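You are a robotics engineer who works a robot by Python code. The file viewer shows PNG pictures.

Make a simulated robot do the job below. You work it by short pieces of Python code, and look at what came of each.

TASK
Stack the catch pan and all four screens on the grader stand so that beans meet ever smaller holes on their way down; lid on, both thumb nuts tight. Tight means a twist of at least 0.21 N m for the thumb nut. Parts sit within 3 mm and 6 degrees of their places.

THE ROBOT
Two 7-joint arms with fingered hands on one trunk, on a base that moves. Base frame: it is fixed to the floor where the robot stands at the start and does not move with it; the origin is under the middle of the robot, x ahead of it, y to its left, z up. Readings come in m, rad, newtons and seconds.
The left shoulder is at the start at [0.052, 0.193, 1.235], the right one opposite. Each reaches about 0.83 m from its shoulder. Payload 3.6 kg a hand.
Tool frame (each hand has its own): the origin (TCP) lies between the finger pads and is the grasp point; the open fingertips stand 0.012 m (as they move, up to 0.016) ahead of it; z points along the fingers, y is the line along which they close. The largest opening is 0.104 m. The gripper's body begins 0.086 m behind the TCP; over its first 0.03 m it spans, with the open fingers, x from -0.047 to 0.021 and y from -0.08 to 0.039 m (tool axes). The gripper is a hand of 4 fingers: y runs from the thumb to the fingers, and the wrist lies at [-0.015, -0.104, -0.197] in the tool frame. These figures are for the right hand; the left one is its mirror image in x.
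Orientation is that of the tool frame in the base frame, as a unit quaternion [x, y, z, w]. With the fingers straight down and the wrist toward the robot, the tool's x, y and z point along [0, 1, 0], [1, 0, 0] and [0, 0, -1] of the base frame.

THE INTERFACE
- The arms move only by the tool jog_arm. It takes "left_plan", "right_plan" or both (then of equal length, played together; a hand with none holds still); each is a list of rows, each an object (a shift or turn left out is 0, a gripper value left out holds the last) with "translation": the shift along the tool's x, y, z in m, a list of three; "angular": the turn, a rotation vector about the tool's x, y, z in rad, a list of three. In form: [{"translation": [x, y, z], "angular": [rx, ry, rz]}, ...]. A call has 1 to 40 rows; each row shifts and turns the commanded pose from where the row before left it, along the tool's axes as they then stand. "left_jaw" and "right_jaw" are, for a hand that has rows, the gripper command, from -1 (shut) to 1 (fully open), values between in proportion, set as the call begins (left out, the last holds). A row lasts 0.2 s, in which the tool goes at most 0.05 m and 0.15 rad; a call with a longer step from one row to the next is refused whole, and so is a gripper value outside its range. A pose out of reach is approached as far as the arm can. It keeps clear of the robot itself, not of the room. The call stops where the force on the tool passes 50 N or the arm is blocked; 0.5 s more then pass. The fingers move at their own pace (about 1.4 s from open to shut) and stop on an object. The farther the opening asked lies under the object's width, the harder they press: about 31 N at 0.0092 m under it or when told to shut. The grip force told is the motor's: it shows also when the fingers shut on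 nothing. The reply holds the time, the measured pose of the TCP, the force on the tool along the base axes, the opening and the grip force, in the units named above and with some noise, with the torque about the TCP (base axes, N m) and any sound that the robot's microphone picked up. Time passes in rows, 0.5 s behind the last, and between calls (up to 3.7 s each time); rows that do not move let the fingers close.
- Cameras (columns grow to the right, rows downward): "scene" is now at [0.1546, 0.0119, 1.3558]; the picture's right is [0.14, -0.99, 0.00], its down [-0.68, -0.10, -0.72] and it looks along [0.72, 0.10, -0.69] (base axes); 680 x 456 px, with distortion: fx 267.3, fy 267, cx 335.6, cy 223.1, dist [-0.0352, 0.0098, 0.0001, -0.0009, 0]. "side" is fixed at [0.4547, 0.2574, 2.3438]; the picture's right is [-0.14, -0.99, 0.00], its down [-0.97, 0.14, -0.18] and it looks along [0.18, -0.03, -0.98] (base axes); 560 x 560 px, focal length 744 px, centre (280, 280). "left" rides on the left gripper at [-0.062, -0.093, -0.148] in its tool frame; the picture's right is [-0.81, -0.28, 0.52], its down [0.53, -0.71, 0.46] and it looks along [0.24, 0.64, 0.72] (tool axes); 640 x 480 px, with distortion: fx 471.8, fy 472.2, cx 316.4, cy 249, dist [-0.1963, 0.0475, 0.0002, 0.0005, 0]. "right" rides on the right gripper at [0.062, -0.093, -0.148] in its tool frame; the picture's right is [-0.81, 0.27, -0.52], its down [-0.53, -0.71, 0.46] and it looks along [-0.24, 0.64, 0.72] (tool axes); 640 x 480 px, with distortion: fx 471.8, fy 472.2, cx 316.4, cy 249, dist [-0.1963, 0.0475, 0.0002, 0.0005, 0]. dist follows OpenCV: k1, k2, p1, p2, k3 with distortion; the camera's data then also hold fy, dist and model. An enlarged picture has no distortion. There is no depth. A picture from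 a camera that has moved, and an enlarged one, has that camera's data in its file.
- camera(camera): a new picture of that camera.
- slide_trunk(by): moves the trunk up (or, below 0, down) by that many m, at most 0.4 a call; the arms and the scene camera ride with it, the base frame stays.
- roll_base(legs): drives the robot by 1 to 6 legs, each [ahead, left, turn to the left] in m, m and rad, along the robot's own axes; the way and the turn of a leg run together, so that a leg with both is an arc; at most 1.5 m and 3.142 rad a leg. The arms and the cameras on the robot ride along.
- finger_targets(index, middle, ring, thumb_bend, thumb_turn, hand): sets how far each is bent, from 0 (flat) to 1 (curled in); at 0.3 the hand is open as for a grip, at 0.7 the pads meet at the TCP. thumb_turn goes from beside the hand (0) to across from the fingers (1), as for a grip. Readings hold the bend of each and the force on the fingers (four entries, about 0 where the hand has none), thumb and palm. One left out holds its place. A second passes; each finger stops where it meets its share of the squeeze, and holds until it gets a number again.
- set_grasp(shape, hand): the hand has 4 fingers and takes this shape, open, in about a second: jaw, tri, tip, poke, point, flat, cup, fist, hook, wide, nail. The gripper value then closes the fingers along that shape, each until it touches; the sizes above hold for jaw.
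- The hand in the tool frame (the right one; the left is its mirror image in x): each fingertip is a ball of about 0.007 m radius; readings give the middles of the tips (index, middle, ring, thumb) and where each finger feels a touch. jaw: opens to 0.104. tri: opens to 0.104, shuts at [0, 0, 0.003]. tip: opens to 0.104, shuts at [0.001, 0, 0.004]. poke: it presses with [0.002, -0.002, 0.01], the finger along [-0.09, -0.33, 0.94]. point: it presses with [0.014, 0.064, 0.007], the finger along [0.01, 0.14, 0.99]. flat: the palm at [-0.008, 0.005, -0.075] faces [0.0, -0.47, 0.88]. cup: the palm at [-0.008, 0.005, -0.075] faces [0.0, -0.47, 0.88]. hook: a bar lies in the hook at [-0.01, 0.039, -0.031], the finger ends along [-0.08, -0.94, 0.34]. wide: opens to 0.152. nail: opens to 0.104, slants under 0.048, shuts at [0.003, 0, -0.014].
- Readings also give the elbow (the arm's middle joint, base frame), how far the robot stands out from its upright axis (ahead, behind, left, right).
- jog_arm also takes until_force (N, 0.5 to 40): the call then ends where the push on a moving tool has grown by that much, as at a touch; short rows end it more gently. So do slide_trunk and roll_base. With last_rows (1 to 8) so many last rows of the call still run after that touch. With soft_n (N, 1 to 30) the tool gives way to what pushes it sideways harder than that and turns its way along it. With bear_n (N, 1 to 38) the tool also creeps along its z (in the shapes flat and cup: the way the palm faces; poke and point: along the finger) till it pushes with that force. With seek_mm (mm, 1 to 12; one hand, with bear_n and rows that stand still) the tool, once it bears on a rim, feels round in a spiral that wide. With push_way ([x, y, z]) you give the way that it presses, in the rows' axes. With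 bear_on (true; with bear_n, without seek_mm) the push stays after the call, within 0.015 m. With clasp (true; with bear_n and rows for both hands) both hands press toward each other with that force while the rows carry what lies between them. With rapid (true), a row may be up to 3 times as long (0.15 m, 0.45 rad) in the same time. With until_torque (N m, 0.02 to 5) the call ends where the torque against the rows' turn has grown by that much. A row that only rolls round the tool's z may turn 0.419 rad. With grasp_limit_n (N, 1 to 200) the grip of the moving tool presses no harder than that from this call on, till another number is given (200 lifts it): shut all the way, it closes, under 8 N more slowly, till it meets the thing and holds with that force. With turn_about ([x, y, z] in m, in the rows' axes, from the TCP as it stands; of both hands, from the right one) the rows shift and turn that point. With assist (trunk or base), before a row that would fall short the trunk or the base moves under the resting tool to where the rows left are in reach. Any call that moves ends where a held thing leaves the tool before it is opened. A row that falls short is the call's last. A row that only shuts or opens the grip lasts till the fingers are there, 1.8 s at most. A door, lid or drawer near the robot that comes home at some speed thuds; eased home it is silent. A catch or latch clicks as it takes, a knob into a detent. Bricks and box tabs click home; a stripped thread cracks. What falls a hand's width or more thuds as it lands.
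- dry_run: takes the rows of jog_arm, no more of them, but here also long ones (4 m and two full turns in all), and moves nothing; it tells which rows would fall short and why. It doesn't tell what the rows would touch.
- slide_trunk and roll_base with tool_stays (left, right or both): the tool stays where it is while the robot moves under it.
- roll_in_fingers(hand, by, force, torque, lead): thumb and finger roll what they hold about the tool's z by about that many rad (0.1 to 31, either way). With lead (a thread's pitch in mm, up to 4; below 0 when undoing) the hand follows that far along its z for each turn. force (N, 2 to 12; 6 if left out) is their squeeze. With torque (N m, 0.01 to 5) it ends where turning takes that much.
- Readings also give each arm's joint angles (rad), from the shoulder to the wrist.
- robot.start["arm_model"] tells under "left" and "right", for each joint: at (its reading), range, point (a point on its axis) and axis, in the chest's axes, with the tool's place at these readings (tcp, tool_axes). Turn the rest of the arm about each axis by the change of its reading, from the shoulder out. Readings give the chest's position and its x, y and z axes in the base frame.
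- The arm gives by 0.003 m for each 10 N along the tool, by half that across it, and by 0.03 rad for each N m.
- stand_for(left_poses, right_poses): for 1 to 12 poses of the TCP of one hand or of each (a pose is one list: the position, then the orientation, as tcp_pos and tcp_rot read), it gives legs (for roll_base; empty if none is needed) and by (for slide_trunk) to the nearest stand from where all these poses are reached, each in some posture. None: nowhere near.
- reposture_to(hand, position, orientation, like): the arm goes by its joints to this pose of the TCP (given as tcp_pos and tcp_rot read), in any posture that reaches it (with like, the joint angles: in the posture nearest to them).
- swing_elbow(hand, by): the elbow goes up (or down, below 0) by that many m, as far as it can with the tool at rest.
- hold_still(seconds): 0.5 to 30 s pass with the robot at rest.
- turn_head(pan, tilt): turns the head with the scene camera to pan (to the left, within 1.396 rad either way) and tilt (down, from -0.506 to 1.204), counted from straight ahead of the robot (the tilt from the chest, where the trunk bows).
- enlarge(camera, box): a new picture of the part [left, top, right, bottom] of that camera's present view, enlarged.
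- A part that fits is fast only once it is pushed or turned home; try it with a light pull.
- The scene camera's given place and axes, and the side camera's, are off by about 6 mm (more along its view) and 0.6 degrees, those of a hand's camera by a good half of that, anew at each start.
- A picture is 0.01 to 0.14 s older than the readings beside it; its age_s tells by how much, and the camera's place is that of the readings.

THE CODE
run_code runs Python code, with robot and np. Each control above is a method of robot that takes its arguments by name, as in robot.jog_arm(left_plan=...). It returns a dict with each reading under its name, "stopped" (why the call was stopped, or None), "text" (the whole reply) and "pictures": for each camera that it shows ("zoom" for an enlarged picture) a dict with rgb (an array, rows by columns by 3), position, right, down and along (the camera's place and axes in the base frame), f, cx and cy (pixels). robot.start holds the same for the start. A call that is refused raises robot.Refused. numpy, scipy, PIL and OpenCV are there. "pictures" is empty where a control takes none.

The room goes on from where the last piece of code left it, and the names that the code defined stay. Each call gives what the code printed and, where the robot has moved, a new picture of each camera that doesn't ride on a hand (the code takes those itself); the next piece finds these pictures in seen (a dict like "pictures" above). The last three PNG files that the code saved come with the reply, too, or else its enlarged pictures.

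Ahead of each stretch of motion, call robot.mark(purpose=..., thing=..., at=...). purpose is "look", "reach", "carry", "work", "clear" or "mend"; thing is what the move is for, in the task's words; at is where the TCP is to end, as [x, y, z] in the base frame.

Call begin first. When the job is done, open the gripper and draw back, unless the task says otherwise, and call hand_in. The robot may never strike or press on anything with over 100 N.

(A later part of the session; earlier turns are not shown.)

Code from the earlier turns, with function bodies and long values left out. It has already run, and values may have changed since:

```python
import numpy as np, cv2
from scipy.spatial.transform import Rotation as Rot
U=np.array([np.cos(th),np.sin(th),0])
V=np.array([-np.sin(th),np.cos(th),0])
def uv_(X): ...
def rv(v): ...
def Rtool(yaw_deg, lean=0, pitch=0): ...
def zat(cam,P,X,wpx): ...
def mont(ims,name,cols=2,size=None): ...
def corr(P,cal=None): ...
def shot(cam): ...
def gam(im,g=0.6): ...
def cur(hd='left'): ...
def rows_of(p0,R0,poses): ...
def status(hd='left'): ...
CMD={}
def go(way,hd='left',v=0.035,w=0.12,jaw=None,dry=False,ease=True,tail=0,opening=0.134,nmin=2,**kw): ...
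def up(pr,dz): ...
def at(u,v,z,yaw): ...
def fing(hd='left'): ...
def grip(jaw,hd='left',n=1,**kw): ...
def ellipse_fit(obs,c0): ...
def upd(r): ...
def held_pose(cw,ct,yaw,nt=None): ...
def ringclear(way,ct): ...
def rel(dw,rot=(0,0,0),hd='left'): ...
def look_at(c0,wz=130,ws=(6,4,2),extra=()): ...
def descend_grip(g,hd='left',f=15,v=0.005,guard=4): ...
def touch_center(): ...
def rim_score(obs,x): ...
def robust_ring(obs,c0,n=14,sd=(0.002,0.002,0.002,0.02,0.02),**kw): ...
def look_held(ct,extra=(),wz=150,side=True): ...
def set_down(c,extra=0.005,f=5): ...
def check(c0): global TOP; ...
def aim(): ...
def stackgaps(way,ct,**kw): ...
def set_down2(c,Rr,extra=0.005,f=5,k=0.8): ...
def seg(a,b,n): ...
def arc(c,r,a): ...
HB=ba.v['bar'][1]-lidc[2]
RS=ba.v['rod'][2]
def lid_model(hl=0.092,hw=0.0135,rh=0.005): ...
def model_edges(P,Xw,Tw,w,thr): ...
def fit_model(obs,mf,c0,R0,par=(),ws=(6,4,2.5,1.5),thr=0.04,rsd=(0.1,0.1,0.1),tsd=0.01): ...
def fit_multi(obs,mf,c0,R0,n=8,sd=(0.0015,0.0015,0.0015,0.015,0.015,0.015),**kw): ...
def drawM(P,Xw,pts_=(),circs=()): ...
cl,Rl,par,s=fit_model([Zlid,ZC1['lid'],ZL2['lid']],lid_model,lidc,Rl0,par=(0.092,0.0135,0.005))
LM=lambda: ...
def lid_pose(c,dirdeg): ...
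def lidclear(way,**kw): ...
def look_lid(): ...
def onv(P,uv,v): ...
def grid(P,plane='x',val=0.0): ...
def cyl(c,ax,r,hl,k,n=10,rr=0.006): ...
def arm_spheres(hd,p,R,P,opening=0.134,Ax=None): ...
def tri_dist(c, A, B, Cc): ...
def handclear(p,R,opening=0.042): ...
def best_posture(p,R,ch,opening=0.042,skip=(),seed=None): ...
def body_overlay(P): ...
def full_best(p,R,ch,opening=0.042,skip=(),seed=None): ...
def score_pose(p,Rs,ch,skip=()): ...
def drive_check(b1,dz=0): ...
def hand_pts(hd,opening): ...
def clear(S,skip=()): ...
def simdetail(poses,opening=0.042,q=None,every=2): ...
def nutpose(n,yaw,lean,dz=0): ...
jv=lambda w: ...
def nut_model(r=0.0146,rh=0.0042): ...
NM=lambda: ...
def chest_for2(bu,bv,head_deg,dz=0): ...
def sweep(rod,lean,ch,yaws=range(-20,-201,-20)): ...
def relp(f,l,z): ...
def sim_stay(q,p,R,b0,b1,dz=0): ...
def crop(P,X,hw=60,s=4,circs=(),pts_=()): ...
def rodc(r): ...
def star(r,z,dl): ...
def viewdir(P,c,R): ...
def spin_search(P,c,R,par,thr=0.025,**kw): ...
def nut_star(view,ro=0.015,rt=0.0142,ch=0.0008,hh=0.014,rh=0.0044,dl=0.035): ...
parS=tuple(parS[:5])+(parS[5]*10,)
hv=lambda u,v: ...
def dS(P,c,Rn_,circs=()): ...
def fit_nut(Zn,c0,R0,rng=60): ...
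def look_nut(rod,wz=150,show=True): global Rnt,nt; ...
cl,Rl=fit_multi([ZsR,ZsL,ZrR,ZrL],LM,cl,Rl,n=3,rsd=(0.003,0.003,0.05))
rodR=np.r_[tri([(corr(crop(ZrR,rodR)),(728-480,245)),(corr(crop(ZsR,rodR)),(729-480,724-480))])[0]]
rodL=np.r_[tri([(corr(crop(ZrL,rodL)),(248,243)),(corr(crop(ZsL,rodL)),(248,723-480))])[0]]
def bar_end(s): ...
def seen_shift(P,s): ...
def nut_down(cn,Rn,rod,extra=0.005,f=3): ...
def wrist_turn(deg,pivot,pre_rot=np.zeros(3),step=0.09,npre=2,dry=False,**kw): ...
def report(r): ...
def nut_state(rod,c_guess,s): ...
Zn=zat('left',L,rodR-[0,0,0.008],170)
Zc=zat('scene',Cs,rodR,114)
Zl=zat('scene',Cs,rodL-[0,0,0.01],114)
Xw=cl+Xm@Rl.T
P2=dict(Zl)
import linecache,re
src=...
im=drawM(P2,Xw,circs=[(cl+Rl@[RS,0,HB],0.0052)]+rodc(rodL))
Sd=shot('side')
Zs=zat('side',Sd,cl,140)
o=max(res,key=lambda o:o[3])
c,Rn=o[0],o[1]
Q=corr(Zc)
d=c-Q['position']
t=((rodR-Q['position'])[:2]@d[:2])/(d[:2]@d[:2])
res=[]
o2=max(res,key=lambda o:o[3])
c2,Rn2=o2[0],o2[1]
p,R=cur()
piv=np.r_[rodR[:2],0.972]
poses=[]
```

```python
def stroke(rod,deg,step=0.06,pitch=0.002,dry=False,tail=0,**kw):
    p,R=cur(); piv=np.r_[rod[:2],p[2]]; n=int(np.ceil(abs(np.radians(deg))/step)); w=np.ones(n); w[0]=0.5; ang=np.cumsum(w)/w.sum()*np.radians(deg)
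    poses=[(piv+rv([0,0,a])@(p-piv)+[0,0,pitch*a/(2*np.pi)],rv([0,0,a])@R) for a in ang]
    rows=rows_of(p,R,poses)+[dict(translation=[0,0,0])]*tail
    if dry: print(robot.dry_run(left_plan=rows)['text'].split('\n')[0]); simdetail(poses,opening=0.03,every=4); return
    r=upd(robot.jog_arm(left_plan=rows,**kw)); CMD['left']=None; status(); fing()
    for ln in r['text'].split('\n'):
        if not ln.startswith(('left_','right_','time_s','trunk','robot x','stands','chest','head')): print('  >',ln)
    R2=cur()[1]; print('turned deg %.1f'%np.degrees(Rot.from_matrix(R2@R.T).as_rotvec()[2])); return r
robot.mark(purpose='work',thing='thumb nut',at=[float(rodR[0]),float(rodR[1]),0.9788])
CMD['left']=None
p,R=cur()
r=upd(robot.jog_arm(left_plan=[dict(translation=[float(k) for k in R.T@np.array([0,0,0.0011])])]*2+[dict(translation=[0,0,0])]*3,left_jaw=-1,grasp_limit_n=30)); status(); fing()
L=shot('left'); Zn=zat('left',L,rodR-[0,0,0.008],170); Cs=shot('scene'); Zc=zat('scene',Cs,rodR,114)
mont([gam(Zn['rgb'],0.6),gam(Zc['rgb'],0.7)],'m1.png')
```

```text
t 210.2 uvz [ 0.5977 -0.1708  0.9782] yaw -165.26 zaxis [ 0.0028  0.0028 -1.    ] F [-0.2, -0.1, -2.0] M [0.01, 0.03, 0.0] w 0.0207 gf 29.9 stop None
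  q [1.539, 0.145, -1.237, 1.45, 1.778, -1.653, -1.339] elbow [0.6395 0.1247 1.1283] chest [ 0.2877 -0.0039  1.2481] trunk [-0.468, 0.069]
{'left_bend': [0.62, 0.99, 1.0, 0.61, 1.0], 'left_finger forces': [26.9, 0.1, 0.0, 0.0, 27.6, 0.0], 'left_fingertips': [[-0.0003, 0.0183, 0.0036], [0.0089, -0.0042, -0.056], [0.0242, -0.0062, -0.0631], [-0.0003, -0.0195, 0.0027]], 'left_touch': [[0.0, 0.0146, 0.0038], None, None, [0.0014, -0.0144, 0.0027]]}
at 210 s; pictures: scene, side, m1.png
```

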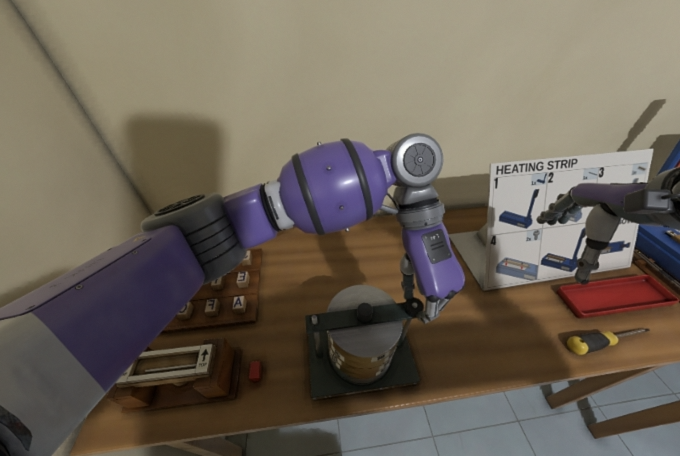

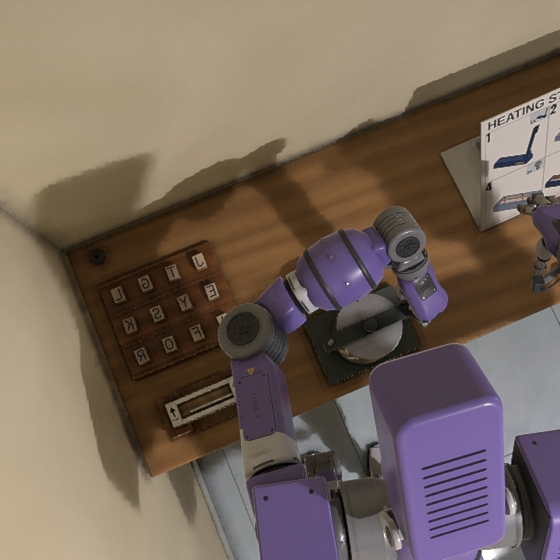

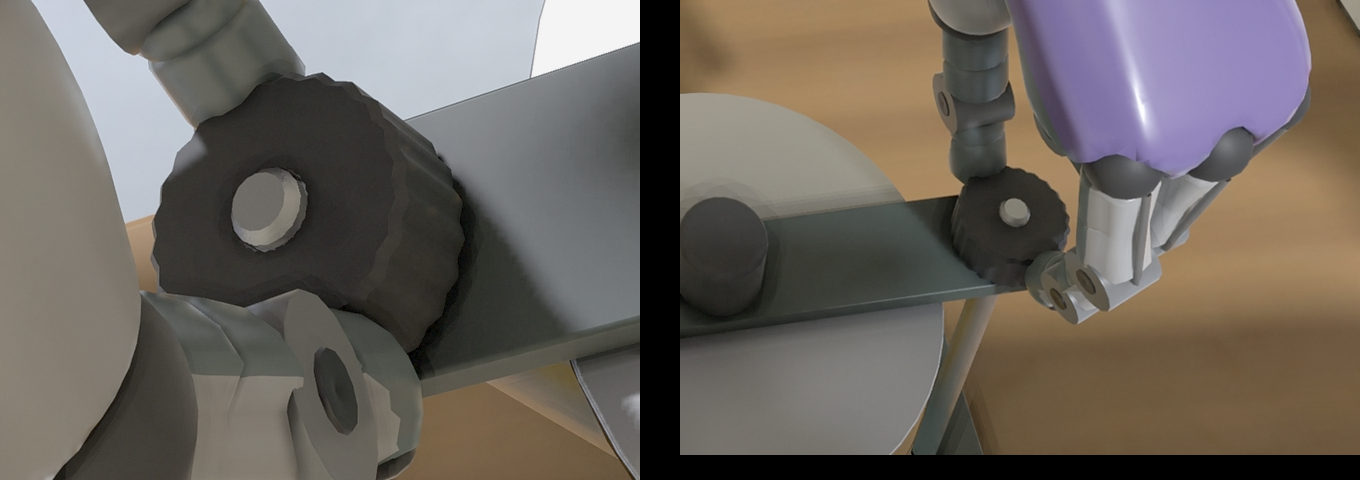

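```python
r=stroke(rodR,-95,step=0.055,until_torque=0.27)
Cs=shot('scene'); Zl=zat('scene',Cs,rodL-[0,0,0.01],114); sh=seen_shift(Zl,1)
L=shot('left'); Zn=zat('left',L,rodR-[0,0,0.008],170); Zc=zat('scene',Cs,rodR,114)
mont([gam(Zn['rgb'],0.6),gam(Zc['rgb'],0.7)],'m1.png')
```

```text
t 216.9 uvz [ 0.5973 -0.1702  0.9779] yaw 100.18 zaxis [ 0.0061  0.0017 -1.    ] F [-0.3, 1.7, -3.9] M [0.02, 0.06, 0.08] w 0.0205 gf 29.7 stop None
  q [1.887, -0.218, -1.742, 1.257, 1.798, -2.012, -2.772] elbow [0.617  0.0091 1.2248] chest [ 0.2873 -0.0039  1.2486] trunk [-0.468, 0.069]
{'left_bend': [0.61, 1.0, 1.0, 0.62, 1.0], 'left_finger forces': [28.7, 0.0, 0.0, 0.2, 27.9, 0.1], 'left_fingertips': [[0.0, 0.0186, 0.0038], [0.0097, -0.0025, -0.0591], [0.025, -0.004, -0.0664], [0.0006, -0.0182, 0.002]], 'left_touch': [[-0.0011, 0.0147, 0.0042], None, None, [0.0011, -0.0145, 0.0011]]}
  > left joints allow a turn about the tool's z of: [0.349, -5.411]
turned deg -94.6
bar seen shifted mm [-0.2 -0.2 -0. ]
at 217 s; pictures: scene, side, m1.png
```

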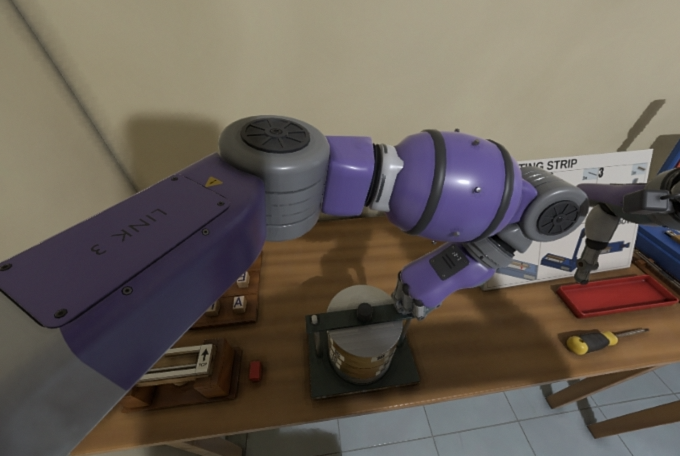

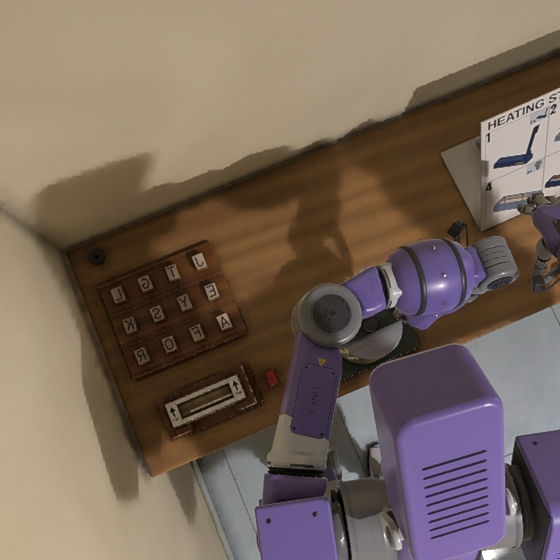

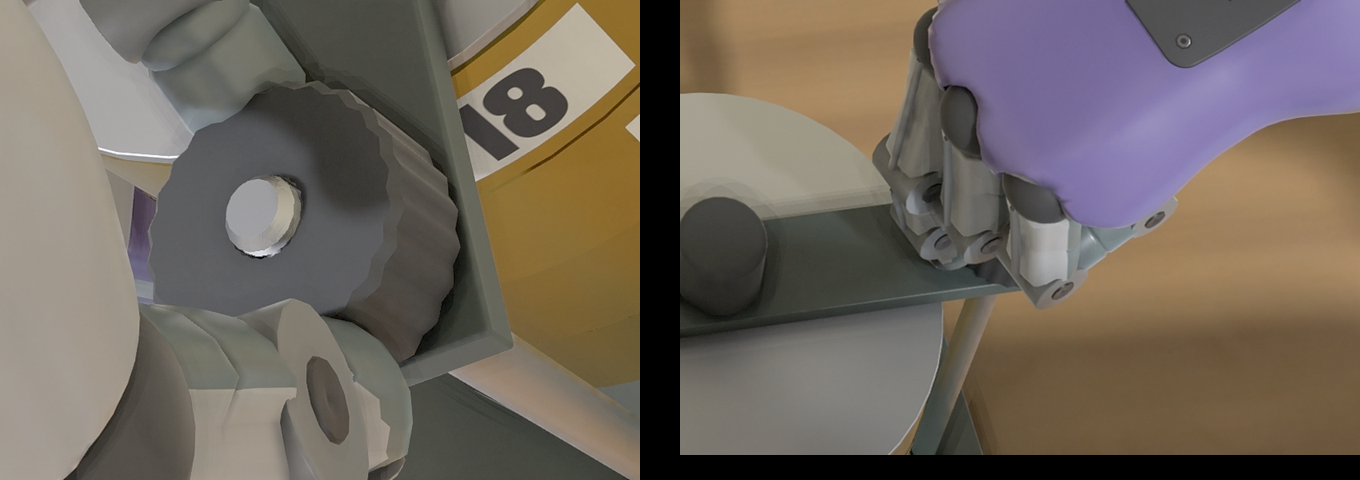

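```python
r=stroke(rodR,-16,step=0.045,until_torque=0.2,tail=2)
print(r['left_moment'],r.get('left_mean force'))
Cs=shot('scene'); Zl=zat('scene',Cs,rodL-[0,0,0.01],114); sh=seen_shift(Zl,1)
```

```text
t 219.2 uvz [ 0.5956 -0.1696  0.9773] yaw 84.06 zaxis [ 0.0025 -0.0086 -1.    ] F [-2.5, 3.3, -3.0] M [0.05, 0.01, 0.07] w 0.0204 gf 30.0 stop None
  q [1.909, -0.22, -1.765, 1.36, 1.695, -2.016, -2.965] elbow [0.6157 0.0082 1.2265] chest [ 0.2861 -0.004   1.2482] trunk [-0.468, 0.069]
{'left_bend': [0.61, 1.0, 1.0, 0.61, 1.0], 'left_finger forces': [29.2, 0.0, 0.0, 0.0, 25.9, 0.0], 'left_fingertips': [[0.0003, 0.0188, 0.0043], [0.0097, -0.0025, -0.0591], [0.025, -0.004, -0.0664], [-0.0002, -0.0179, 0.0019]], 'left_touch': [[0.0, 0.0142, 0.0041], None, None, [0.0001, -0.0135, 0.0017]]}
  > left joints allow a turn about the tool's z of: [0.0, -5.76]
turned deg -16.1
[0.05, 0.01, 0.07] [-2.7, 2.86, -3.78]
bar seen shifted mm [-0.4 -0.4 -0. ]
at 219 s; pictures: scene, side, 378_zoom.png
```

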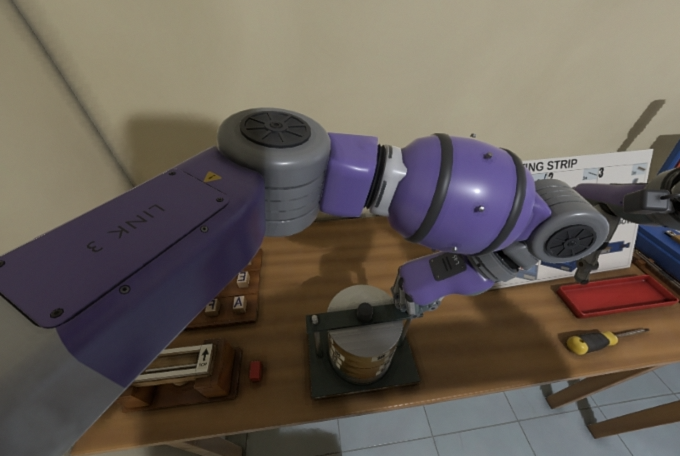

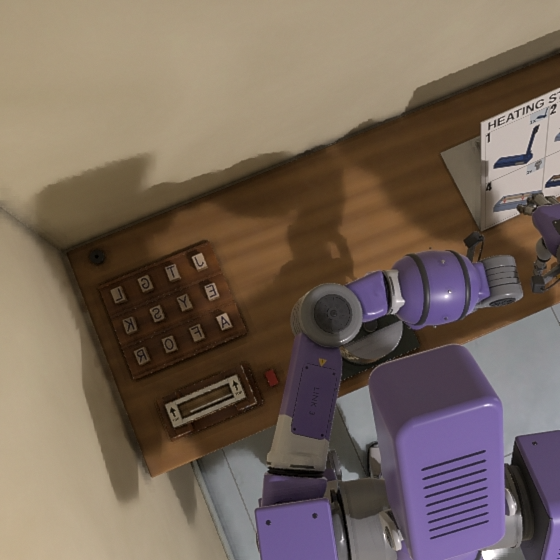

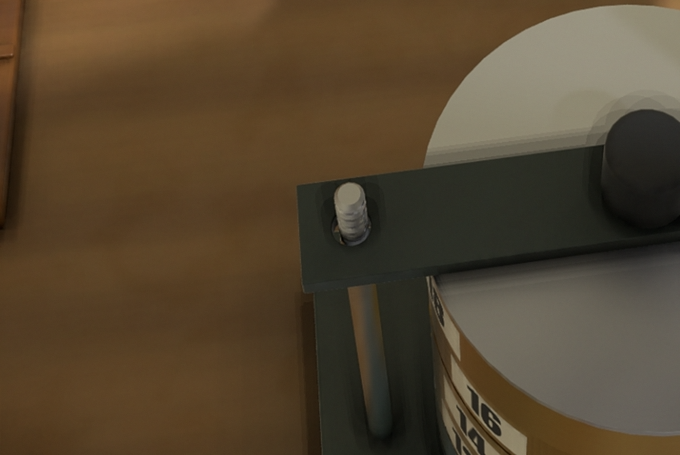

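```python
def swing_poses(rod,yaw_from,yaw_to,z_mid,z_end,step=0.2,pre=2):
    p,R=cur(); n=int(np.ceil(abs(np.radians(yaw_to-yaw_from))/step)); w=np.ones(n); w[[0,-1]]=0.4; w[[1,-2]]=0.8
    fr=np.cumsum(w)/w.sum(); P=[]
    for k in range(pre): P.append((p+(np.r_[rod[:2],p[2]]-p)*(k+1)/pre,R))
    Rs=Rtool(yaw_from); dR=Rot.from_matrix(R@Rs.T).as_rotvec()
    for i,f in enumerate(fr):
        g=min(1,(i+1)/3); z=p[2]+(z_mid-p[2])*g if f<0.85 else z_mid+(z_end-z_mid)*(f-0.85)/0.15
        P.append((np.r_[rod[:2],z],rv(dR*(1-g))@Rtool(yaw_from+(yaw_to-yaw_from)*f)))
    return P
P=swing_poses(rodR,84.06-360,-75,0.9805,0.9788,step=0.14)
rows=rows_of(*cur(),P); print(len(rows),robot.dry_run(left_plan=rows)['text'].split('\n')[0]); simdetail(P,opening=0.04,every=3)
```

```text
28 every row is in reach
[ 0.596 -0.17   0.977] e0.000 m0.00 [ 1.91 -0.22 -1.77  1.36  1.7  -2.01 -2.96] elb [0.62 0.01 1.23] {'rodR': (13, 'thumb'), 'stack': (1, 'fingers'), 'knob': (26, 'fingers')}
[ 0.597 -0.171  0.979] e0.000 m0.00 [ 1.91 -0.22 -1.76  1.29  1.77 -2.01 -2.85] elb [0.62 0.01 1.23] {'rodR': (14, 'thumb'), 'stack': (3, 'fingers'), 'knob': (26, 'fingers')}
[ 0.597 -0.171  0.98 ] e0.000 m0.03 [ 1.87 -0.19 -1.71  1.17  1.91 -1.98 -2.54] elb [0.62 0.02 1.22] {'rodR': (14, 'thumb'), 'stack': (4, 'fingers')}
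[ 0.597 -0.171  0.98 ] e0.000 m0.14 [ 1.84 -0.11 -1.65  1.16  2.03 -1.87 -2.19] elb [0.63 0.04 1.21] {'rodR': (14, 'thumb'), 'stack': (6, 'fingers')}
[ 0.597 -0.171  0.98 ] e0.000 m0.33 [ 1.81  0.02 -1.61  1.26  2.09 -1.67 -1.84] elb [0.65 0.08 1.2 ] {'rodR': (14, 'thumb'), 'stack': (13, 'fingers')}
[ 0.597 -0.171  0.98 ] e0.000 m0.57 [ 1.8   0.17 -1.6   1.43  2.09 -1.42 -1.47] elb [0.66 0.12 1.2 ] {'rodR': (14, 'thumb'), 'stack': (13, 'thumb')}
[ 0.597 -0.171  0.98 ] e0.000 m0.72 [ 1.82  0.32 -1.62  1.64  2.01 -1.12 -1.05] elb [0.66 0.17 1.2 ] {'rodR': (14, 'thumb'), 'stack': (5, 'thumb')}
[ 0.597 -0.171  0.98 ] e0.000 m0.66 [ 1.89  0.42 -1.72  1.85  1.78 -0.83 -0.5 ] elb [0.67 0.2  1.22] {'rodR': (14, 'thumb'), 'stack': (4, 'thumb')}
[ 0.597 -0.171  0.98 ] e0.000 m0.48 [ 1.99  0.45 -1.85  2.03  1.3  -0.7   0.33] elb [0.66 0.21 1.25] {'rodR': (14, 'thumb'), 'stack': (3, 'thumb'), 'knob': (24, 'thumb')}
[ 0.597 -0.171  0.979] e0.000 m0.38 [ 1.95  0.43 -1.82  2.13  0.96 -0.88  0.88] elb [0.67 0.2  1.24] {'rodR': (14, 'thumb'), 'stack': (2, 'thumb'), 'knob': (26, 'thumb')}
at 219 s; pictures: scene, side
```

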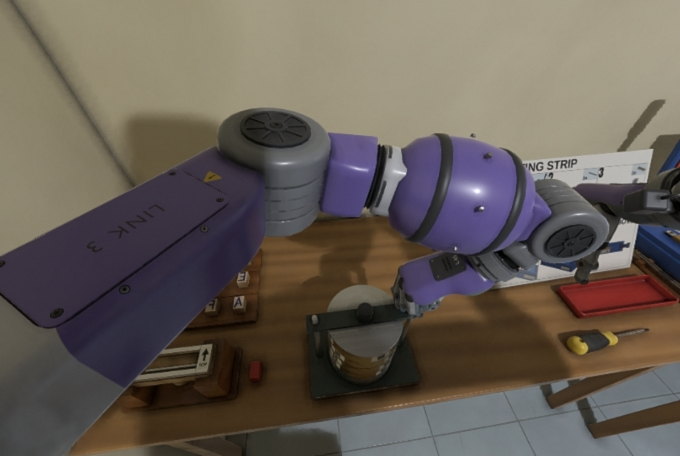

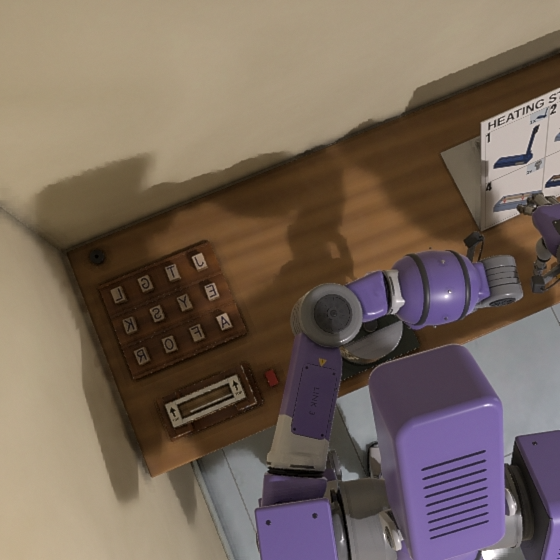

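```python
def swing_poses(rod,yaw_from,yaw_to,z_mid,z_end,step=0.14,pre=3):
    p,R=cur(); n=int(np.ceil(abs(np.radians(yaw_to-yaw_from))/step))+2; w=np.ones(n); w[[0,-1]]=0.35; w[[1,-2]]=0.75
    fr=np.cumsum(w)/w.sum(); P=[]; p1=np.r_[rod[:2],z_mid]
    for k in range(pre): P.append((p+(p1-p)*[0.15,0.55,1.0][min(k,2)],R))
    Rs=Rtool(yaw_from); dR=Rot.from_matrix(R@Rs.T).as_rotvec()
    for i,f in enumerate(fr):
        g=min(1,(i+1)/3); z=z_mid if f<0.85 else z_mid+(z_end-z_mid)*(f-0.85)/0.15
        P.append((np.r_[rod[:2],z],rv(dR*(1-g))@Rtool(yaw_from+(yaw_to-yaw_from)*f)))
    return P
def run_poses(P,jaw=None,**kw):
    rows=rows_of(*cur(),P); a=dict(left_plan=rows)
    if jaw is not None: a['left_jaw']=jaw
    r=upd(robot.jog_arm(**a,**kw)); CMD['left']=None; status(); fing()
    for ln in r['text'].split('\n'):
        if not ln.startswith(('left_','right_','time_s','trunk','robot x','stands','chest','head')): print('  >',ln)
    return r
P=swing_poses(rodR,84.06-360,-85,0.9808,0.9792)
r=run_poses(P,jv(0.042))
L=shot('left'); Zn=zat('left',L,rodR-[0,0,0.008],170); Cs=shot('scene'); Zc=zat('scene',Cs,rodR,114)
mont([gam(Zn['rgb'],0.6),gam(Zc['rgb'],0.7)],'m1.png')
```

```text
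t 226.9 uvz [ 0.6001 -0.1717  0.9811] yaw -85.30 zaxis [ 0.0038 -0.0024 -1.    ] F [-0.2, -0.3, 0.1] M [0.0, -0.02, 0.01] w 0.0413 gf 0.0 stop None
  q [1.953, 0.45, -1.817, 2.072, 1.129, -0.775, 0.572] elbow [0.6633 0.2098 1.2422] chest [ 0.2861 -0.0038  1.2483] trunk [-0.468, 0.068]
{'left_bend': [0.53, 0.93, 0.95, 0.54, 1.0], 'left_finger forces': [0.0, 0.0, 0.1, 0.1, 0.1, 0.1], 'left_fingertips': [[0.0002, 0.0279, 0.0036], [0.0082, -0.0038, -0.0474], [0.0252, -0.0071, -0.0559], [-0.0003, -0.0291, 0.0027]]}
  > left joints allow a turn about the tool's z of: [3.316, -2.443]
at 227 s; pictures: scene, side, m1.png
```

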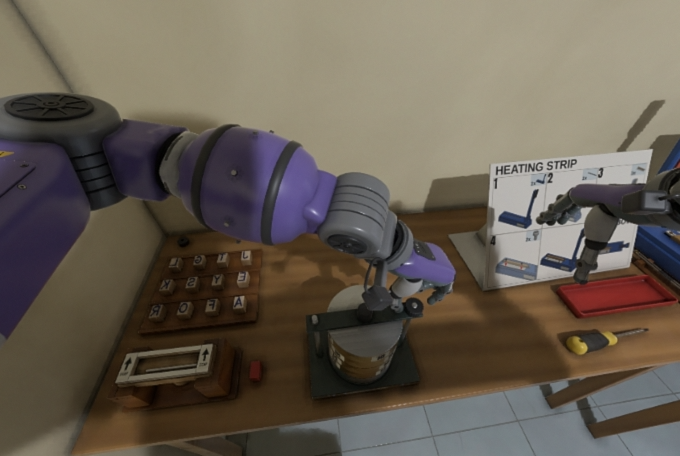

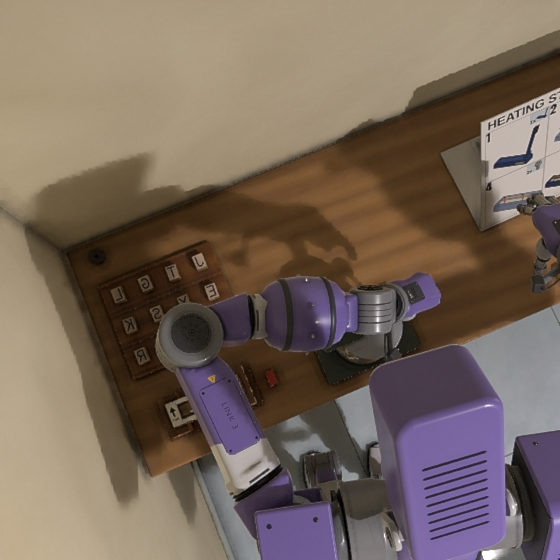

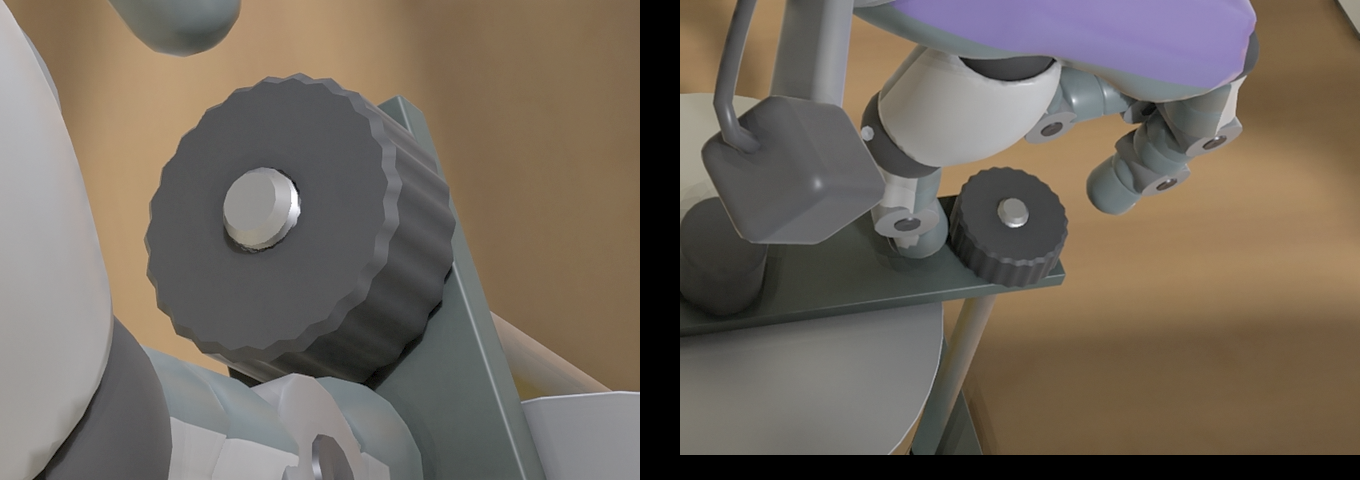

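```python
CMD['left']=None
go([(np.r_[rodR[:2],0.9788],Rtool(-85.3))],v=0.002,ease=False)
grip(-1,n=4,grasp_limit_n=30)
stroke(rodR,-160,step=0.075,dry=True)
```

```text
rows 3 miss(uvz mm) [-3.5  1.6  0.1] rot mrad [-1.5  6.2  7.8]
t 227.7 uvz [ 0.5934 -0.1692  0.9789] yaw -84.85 zaxis [-0.0061 -0.0015 -1.    ] F [-0.5, -0.5, 0.2] M [-0.01, 0.01, -0.03] w 0.0413 gf 0.0 stop None
  q [1.944, 0.452, -1.815, 2.086, 1.114, -0.784, 0.597] elbow [0.6643 0.2108 1.2379] chest [ 0.2861 -0.0038  1.2483] trunk [-0.468, 0.068]
  > left joints allow a turn about the tool's z of: [3.316, -2.443]
t 229.8 uvz [ 0.5937 -0.1704  0.978 ] yaw -84.85 zaxis [-0.0061 -0.0015 -1.    ] F [-3.4, -2.1, -0.6] M [-0.03, -0.01, 0.01] w 0.0206 gf 29.7 stop None
  q [1.943, 0.452, -1.815, 2.086, 1.112, -0.784, 0.599] elbow [0.661  0.211  1.2379] chest [ 0.2857 -0.0039  1.2483] trunk [-0.468, 0.068]
{'left_bend': [0.62, 1.0, 1.0, 0.6, 1.0], 'left_finger forces': [26.2, 0.1, 0.1, 0.1, 25.5, 0.0], 'left_fingertips': [[0.0001, 0.0174, 0.0038], [0.0094, -0.0034, -0.0578], [0.0249, -0.0053, -0.0651], [-0.0009, -0.0187, 0.0029]], 'left_touch': [[0.0013, 0.0138, 0.0033], None, None, [0.0011, -0.0158, 0.0032]]}
  > left joints allow a turn about the tool's z of: [3.316, -2.443]
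every row is in reach
[ 0.594 -0.17   0.978] e0.000 m0.44 [ 1.95  0.45 -1.82  2.07  1.16 -0.76  0.53] elb [0.66 0.21 1.24] {'rodR': (9, 'fingers'), 'stack': (1, 'thumb'), 'knob': (27, 'thumb')}
[ 0.594 -0.169  0.978] e0.000 m0.55 [ 1.98  0.44 -1.84  1.96  1.56 -0.68 -0.06] elb [0.66 0.21 1.25] {'rodR': (9, 'fingers'), 'stack': (1, 'thumb'), 'knob': (27, 'thumb')}
[ 0.595 -0.169  0.978] e0.000 m0.69 [ 1.91  0.41 -1.76  1.83  1.86 -0.82 -0.6 ] elb [0.67 0.2  1.23] {'rodR': (9, 'fingers'), 'stack': (1, 'thumb')}
[ 0.595 -0.168  0.978] e0.000 m0.74 [ 1.85  0.34 -1.68  1.68  2.02 -1.03 -0.99] elb [0.66 0.18 1.21] {'rodR': (9, 'fingers'), 'stack': (2, 'thumb')}
[ 0.596 -0.168  0.978] e0.000 m0.65 [ 1.83  0.25 -1.65  1.53  2.1  -1.25 -1.3 ] elb [0.66 0.15 1.21] {'rodR': (9, 'fingers'), 'stack': (5, 'thumb')}
[ 0.597 -0.168  0.978] e0.000 m0.55 [ 1.82  0.14 -1.64  1.39  2.13 -1.45 -1.57] elb [0.66 0.11 1.21] {'rodR': (9, 'fingers'), 'stack': (10, 'thumb')}
[ 0.598 -0.168  0.977] e0.000 m0.38 [ 1.83  0.04 -1.65  1.27  2.12 -1.63 -1.82] elb [0.65 0.08 1.21] {'rodR': (9, 'fingers'), 'stack': (9, 'fingers')}
[ 0.599 -0.168  0.977] e0.000 m0.23 [ 1.84 -0.06 -1.67  1.19  2.08 -1.78 -2.07] elb [0.64 0.05 1.21] {'rodR': (9, 'fingers'), 'stack': (4, 'fingers')}
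[ 0.6   -0.169  0.977] e0.000 m0.12 [ 1.86 -0.14 -1.7   1.15  2.02 -1.89 -2.31] elb [0.63 0.03 1.22] {'rodR': (9, 'fingers'), 'stack': (1, 'fingers')}
[ 0.6   -0.17   0.977] e0.000 m0.05 [ 1.88 -0.19 -1.74  1.16  1.93 -1.96 -2.54] elb [0.62 0.02 1.22] {'rodR': (9, 'fingers'), 'stack': (1, 'fingers')}
[ 0.6   -0.17   0.977] e0.000 m0.04 [ 1.88 -0.2  -1.75  1.17  1.91 -1.97 -2.6 ] elb [0.62 0.01 1.22] {'rodR': (9, 'fingers'), 'stack': (1, 'fingers'), 'knob': (29, 'fingers')}
at 230 s; pictures: scene, side
```

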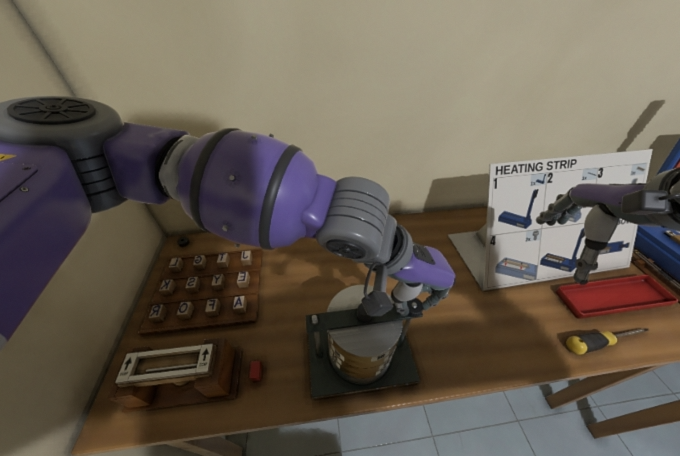

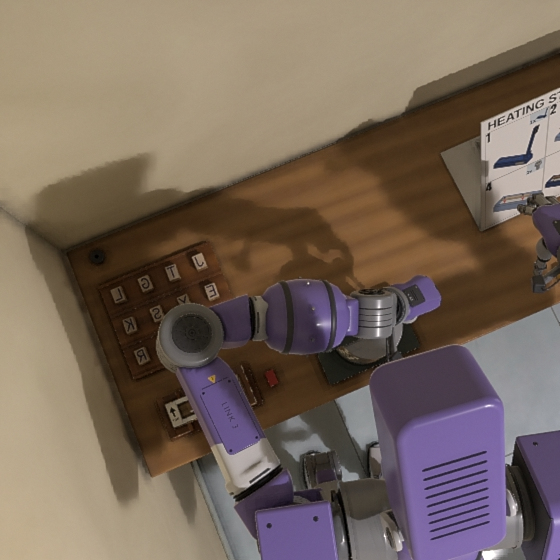

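```python
r=stroke(rodR,-160,step=0.073,until_torque=0.26)
Cs=shot('scene'); Zl=zat('scene',Cs,rodL-[0,0,0.01],114); sh=seen_shift(Zl,1)
L=shot('left'); Zn=zat('left',L,rodR-[0,0,0.008],170); Zc=zat('scene',Cs,rodR,114)
mont([gam(Zn['rgb'],0.6),gam(Zl['rgb'],0.7)],'m1.png')
```

```text
t 237.9 uvz [ 0.6018 -0.1674  0.9763] yaw 115.24 zaxis [ 0.0112  0.009  -0.9999] F [-1.4, 7.6, -0.2] M [0.06, 0.06, 0.14] w 0.0208 gf 30.6 stop None
  q [1.883, -0.202, -1.735, 1.173, 1.895, -1.984, -2.592] elbow [0.6186 0.0146 1.2196] chest [ 0.287  -0.004   1.2472] trunk [-0.468, 0.068]
{'left_bend': [0.61, 1.0, 1.0, 0.6, 1.0], 'left_finger forces': [28.9, 0.0, 0.1, 0.1, 23.6, 0.1], 'left_fingertips': [[-0.0001, 0.0179, 0.004], [0.0097, -0.0015, -0.0586], [0.025, -0.0039, -0.0666], [0.0, -0.0176, 0.0017]], 'left_touch': [[-0.0005, 0.0147, 0.0036], None, None, [0.0014, -0.0132, 0.0018]]}
  > left joints allow a turn about the tool's z of: [0.524, -5.236]
turned deg -159.9
bar seen shifted mm [ 3.  -0.6  0. ]
at 238 s; pictures: scene, side, m1.png
```

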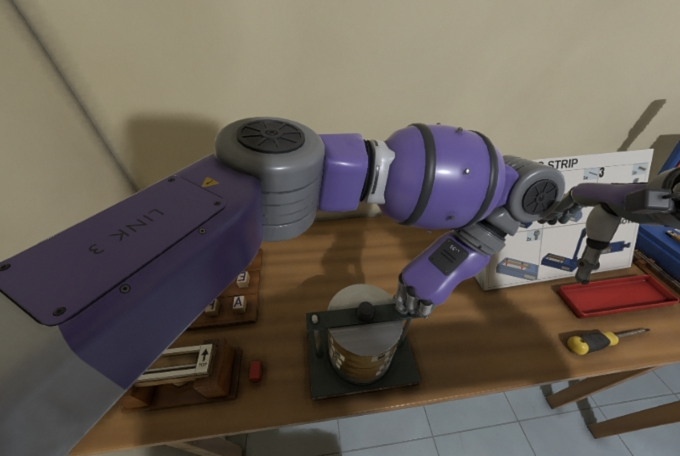

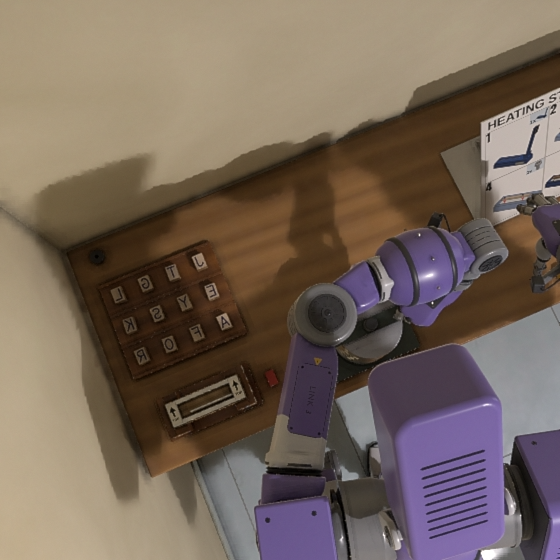

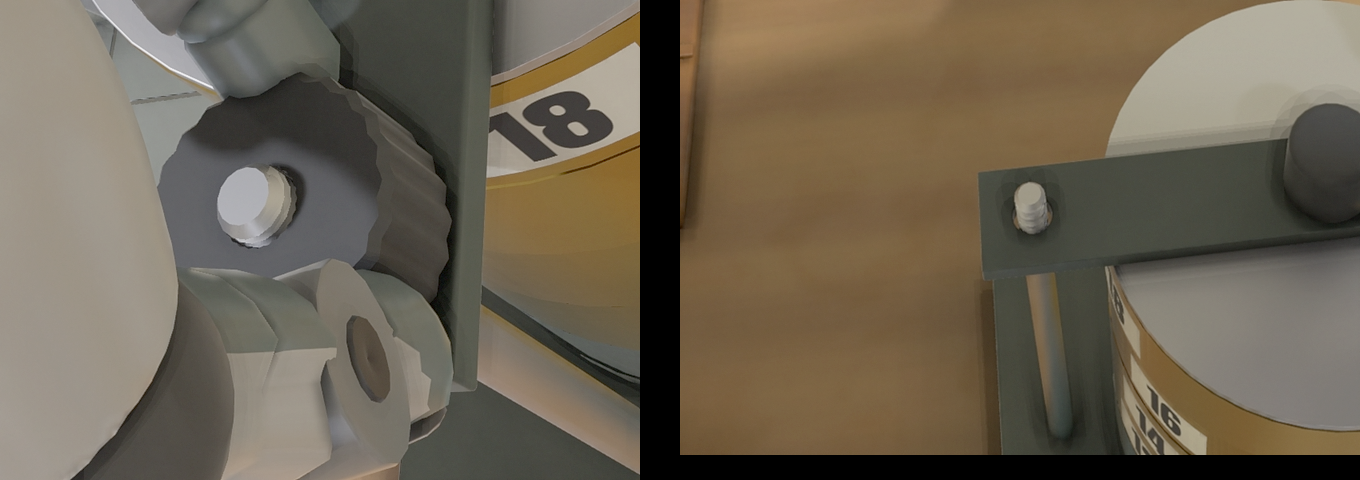

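```python
import types
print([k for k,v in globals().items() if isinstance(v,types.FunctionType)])
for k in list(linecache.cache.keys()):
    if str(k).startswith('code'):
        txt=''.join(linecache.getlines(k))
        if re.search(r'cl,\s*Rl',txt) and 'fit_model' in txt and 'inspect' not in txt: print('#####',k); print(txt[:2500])
Sd=shot('side'); Zs=zat('side',Sd,cl,94); Zm=zat('scene',Cs,cl-[0,0,0.02],150)
mont([gam(Zs['rgb'],0.7),gam(Zm['rgb'],0.7)],'m1.png')
```

```text
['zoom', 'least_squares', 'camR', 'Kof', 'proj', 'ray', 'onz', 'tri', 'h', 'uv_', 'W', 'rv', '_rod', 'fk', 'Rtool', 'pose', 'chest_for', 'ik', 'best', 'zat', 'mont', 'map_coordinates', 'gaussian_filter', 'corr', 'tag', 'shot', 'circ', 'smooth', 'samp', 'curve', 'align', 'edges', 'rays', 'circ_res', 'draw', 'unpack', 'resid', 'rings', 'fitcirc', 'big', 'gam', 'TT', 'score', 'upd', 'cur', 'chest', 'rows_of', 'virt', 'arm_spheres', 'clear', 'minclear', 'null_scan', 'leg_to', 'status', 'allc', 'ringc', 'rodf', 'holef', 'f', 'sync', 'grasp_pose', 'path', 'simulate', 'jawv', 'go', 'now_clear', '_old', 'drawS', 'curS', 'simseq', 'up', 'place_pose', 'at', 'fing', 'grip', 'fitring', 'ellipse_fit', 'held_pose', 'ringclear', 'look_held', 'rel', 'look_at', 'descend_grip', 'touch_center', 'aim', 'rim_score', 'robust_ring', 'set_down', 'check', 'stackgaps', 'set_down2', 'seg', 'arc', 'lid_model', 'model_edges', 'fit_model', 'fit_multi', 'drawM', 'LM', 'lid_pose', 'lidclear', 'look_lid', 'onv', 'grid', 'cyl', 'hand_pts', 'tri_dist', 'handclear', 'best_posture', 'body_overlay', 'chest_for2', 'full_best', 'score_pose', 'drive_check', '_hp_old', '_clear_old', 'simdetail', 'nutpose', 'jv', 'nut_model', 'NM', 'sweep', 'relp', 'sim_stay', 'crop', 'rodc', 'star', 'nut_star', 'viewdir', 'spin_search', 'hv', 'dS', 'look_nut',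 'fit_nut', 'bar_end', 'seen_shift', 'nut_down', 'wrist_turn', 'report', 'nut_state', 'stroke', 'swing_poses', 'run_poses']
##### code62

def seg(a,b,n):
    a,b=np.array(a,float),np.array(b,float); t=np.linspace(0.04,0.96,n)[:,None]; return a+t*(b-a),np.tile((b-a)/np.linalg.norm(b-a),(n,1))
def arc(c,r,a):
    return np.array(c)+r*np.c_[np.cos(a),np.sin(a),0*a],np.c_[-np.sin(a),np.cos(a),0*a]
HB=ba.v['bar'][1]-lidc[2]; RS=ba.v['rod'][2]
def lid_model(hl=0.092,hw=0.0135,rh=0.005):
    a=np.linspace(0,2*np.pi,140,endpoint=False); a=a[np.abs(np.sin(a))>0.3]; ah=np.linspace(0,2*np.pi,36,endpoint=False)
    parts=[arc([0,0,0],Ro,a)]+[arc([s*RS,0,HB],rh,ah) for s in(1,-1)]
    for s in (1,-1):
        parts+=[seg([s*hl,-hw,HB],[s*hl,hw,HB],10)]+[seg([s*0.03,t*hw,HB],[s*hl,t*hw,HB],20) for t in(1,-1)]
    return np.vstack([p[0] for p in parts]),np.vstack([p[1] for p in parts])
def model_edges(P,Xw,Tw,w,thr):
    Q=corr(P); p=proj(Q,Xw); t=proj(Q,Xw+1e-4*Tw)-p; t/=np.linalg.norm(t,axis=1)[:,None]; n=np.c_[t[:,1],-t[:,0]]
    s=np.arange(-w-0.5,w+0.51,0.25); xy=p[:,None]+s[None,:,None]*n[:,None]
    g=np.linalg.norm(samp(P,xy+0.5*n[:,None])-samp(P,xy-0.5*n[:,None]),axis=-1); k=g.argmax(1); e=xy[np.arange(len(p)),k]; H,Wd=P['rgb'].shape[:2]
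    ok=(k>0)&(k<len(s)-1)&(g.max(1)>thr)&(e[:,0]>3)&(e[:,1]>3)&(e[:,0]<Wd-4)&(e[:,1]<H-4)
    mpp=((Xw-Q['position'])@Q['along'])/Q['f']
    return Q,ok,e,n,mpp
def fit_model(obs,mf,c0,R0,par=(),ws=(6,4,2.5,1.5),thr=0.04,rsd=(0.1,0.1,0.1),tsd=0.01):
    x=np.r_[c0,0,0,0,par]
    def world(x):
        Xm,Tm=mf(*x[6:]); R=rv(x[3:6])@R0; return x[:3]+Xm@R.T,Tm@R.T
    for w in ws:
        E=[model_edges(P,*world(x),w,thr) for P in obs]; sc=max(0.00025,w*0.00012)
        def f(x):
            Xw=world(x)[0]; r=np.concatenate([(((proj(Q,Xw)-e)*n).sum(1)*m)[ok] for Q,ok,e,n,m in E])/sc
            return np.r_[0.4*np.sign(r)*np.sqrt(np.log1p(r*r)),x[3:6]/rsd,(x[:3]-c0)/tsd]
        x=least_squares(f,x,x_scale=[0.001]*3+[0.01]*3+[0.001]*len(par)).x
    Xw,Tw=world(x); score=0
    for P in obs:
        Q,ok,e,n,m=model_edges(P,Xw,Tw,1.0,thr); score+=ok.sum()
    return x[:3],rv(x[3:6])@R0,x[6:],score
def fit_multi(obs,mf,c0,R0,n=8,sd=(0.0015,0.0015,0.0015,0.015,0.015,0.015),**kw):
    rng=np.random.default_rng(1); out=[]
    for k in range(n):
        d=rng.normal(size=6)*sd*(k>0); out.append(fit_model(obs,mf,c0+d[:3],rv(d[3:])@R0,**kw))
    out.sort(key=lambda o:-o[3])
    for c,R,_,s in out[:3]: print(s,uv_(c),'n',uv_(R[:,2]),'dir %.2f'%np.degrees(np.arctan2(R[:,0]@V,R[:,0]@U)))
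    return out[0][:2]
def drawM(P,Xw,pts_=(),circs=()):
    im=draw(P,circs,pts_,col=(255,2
at 238 s; pictures: m1.png
```

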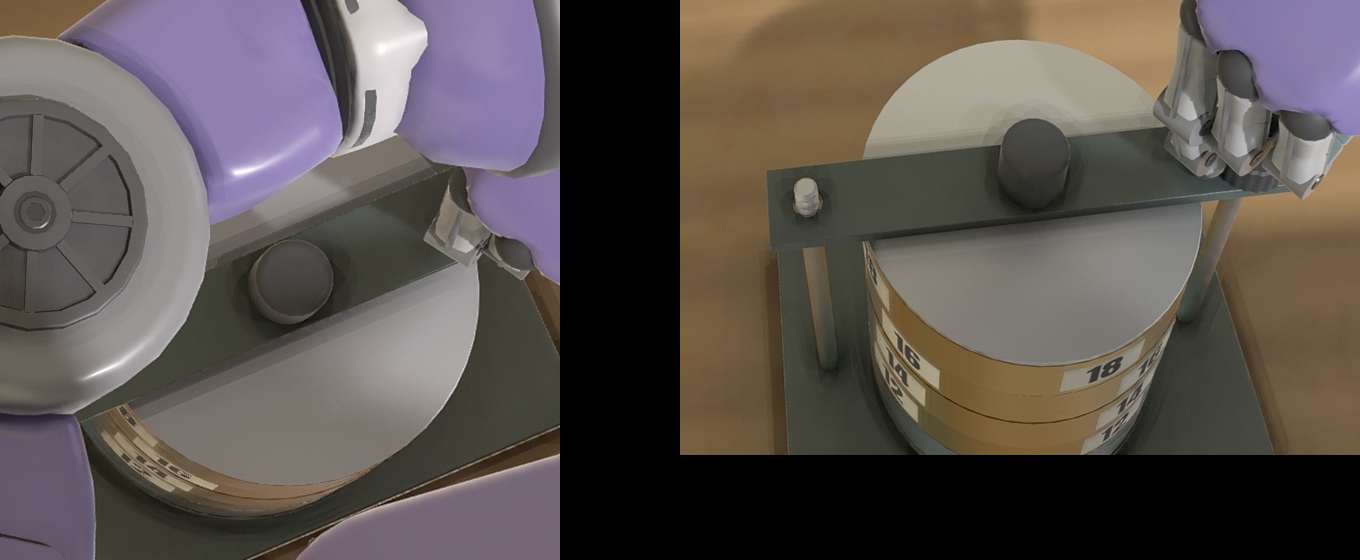

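```python
print(par)
c2,R2=fit_multi([Zm,Zs,Zl],LM,cl,Rl,n=10)
print('before',uv_(cl),uv_(Rl[:,2]),np.degrees(np.arctan2(Rl[:,0]@V,Rl[:,0]@U)))
for s in (1,-1): print(s,uv_(c2+R2@[s*RS,0,HB]),uv_(cl+Rl@[s*RS,0,HB]))
Ze=zat('scene',Cs,cl+0.05*V-0.02*U-[0,0,0.005],114)
Xw=c2+LM()[0]@R2.T
mont([cv2.resize(gam(Ze['rgb'],0.7)[100:400,100:500],None,fx=2,fy=2,interpolation=cv2.INTER_CUBIC),drawM(Zm,Xw),drawM(Zs,Xw)],'m1.png')
```

```text
[0.0939 0.0139 0.0052]
447 [ 0.5979 -0.0904  0.9596] n [-0.009  -0.0188  0.9998] dir 89.90
445 [ 0.5979 -0.0904  0.9596] n [-0.0088 -0.0184  0.9998] dir 89.89
443 [ 0.5979 -0.0904  0.9596] n [-0.0081 -0.0175  0.9998] dir 89.88
before [ 0.5969 -0.09    0.9589] [-0.0037 -0.0058  1.    ] 90.83729104362328
1 [ 0.598  -0.0105  0.9669] [ 0.5957 -0.01    0.9651]
-1 [ 0.5977 -0.1705  0.9639] [ 0.598  -0.17    0.9642]
at 238 s; pictures: m1.png
```

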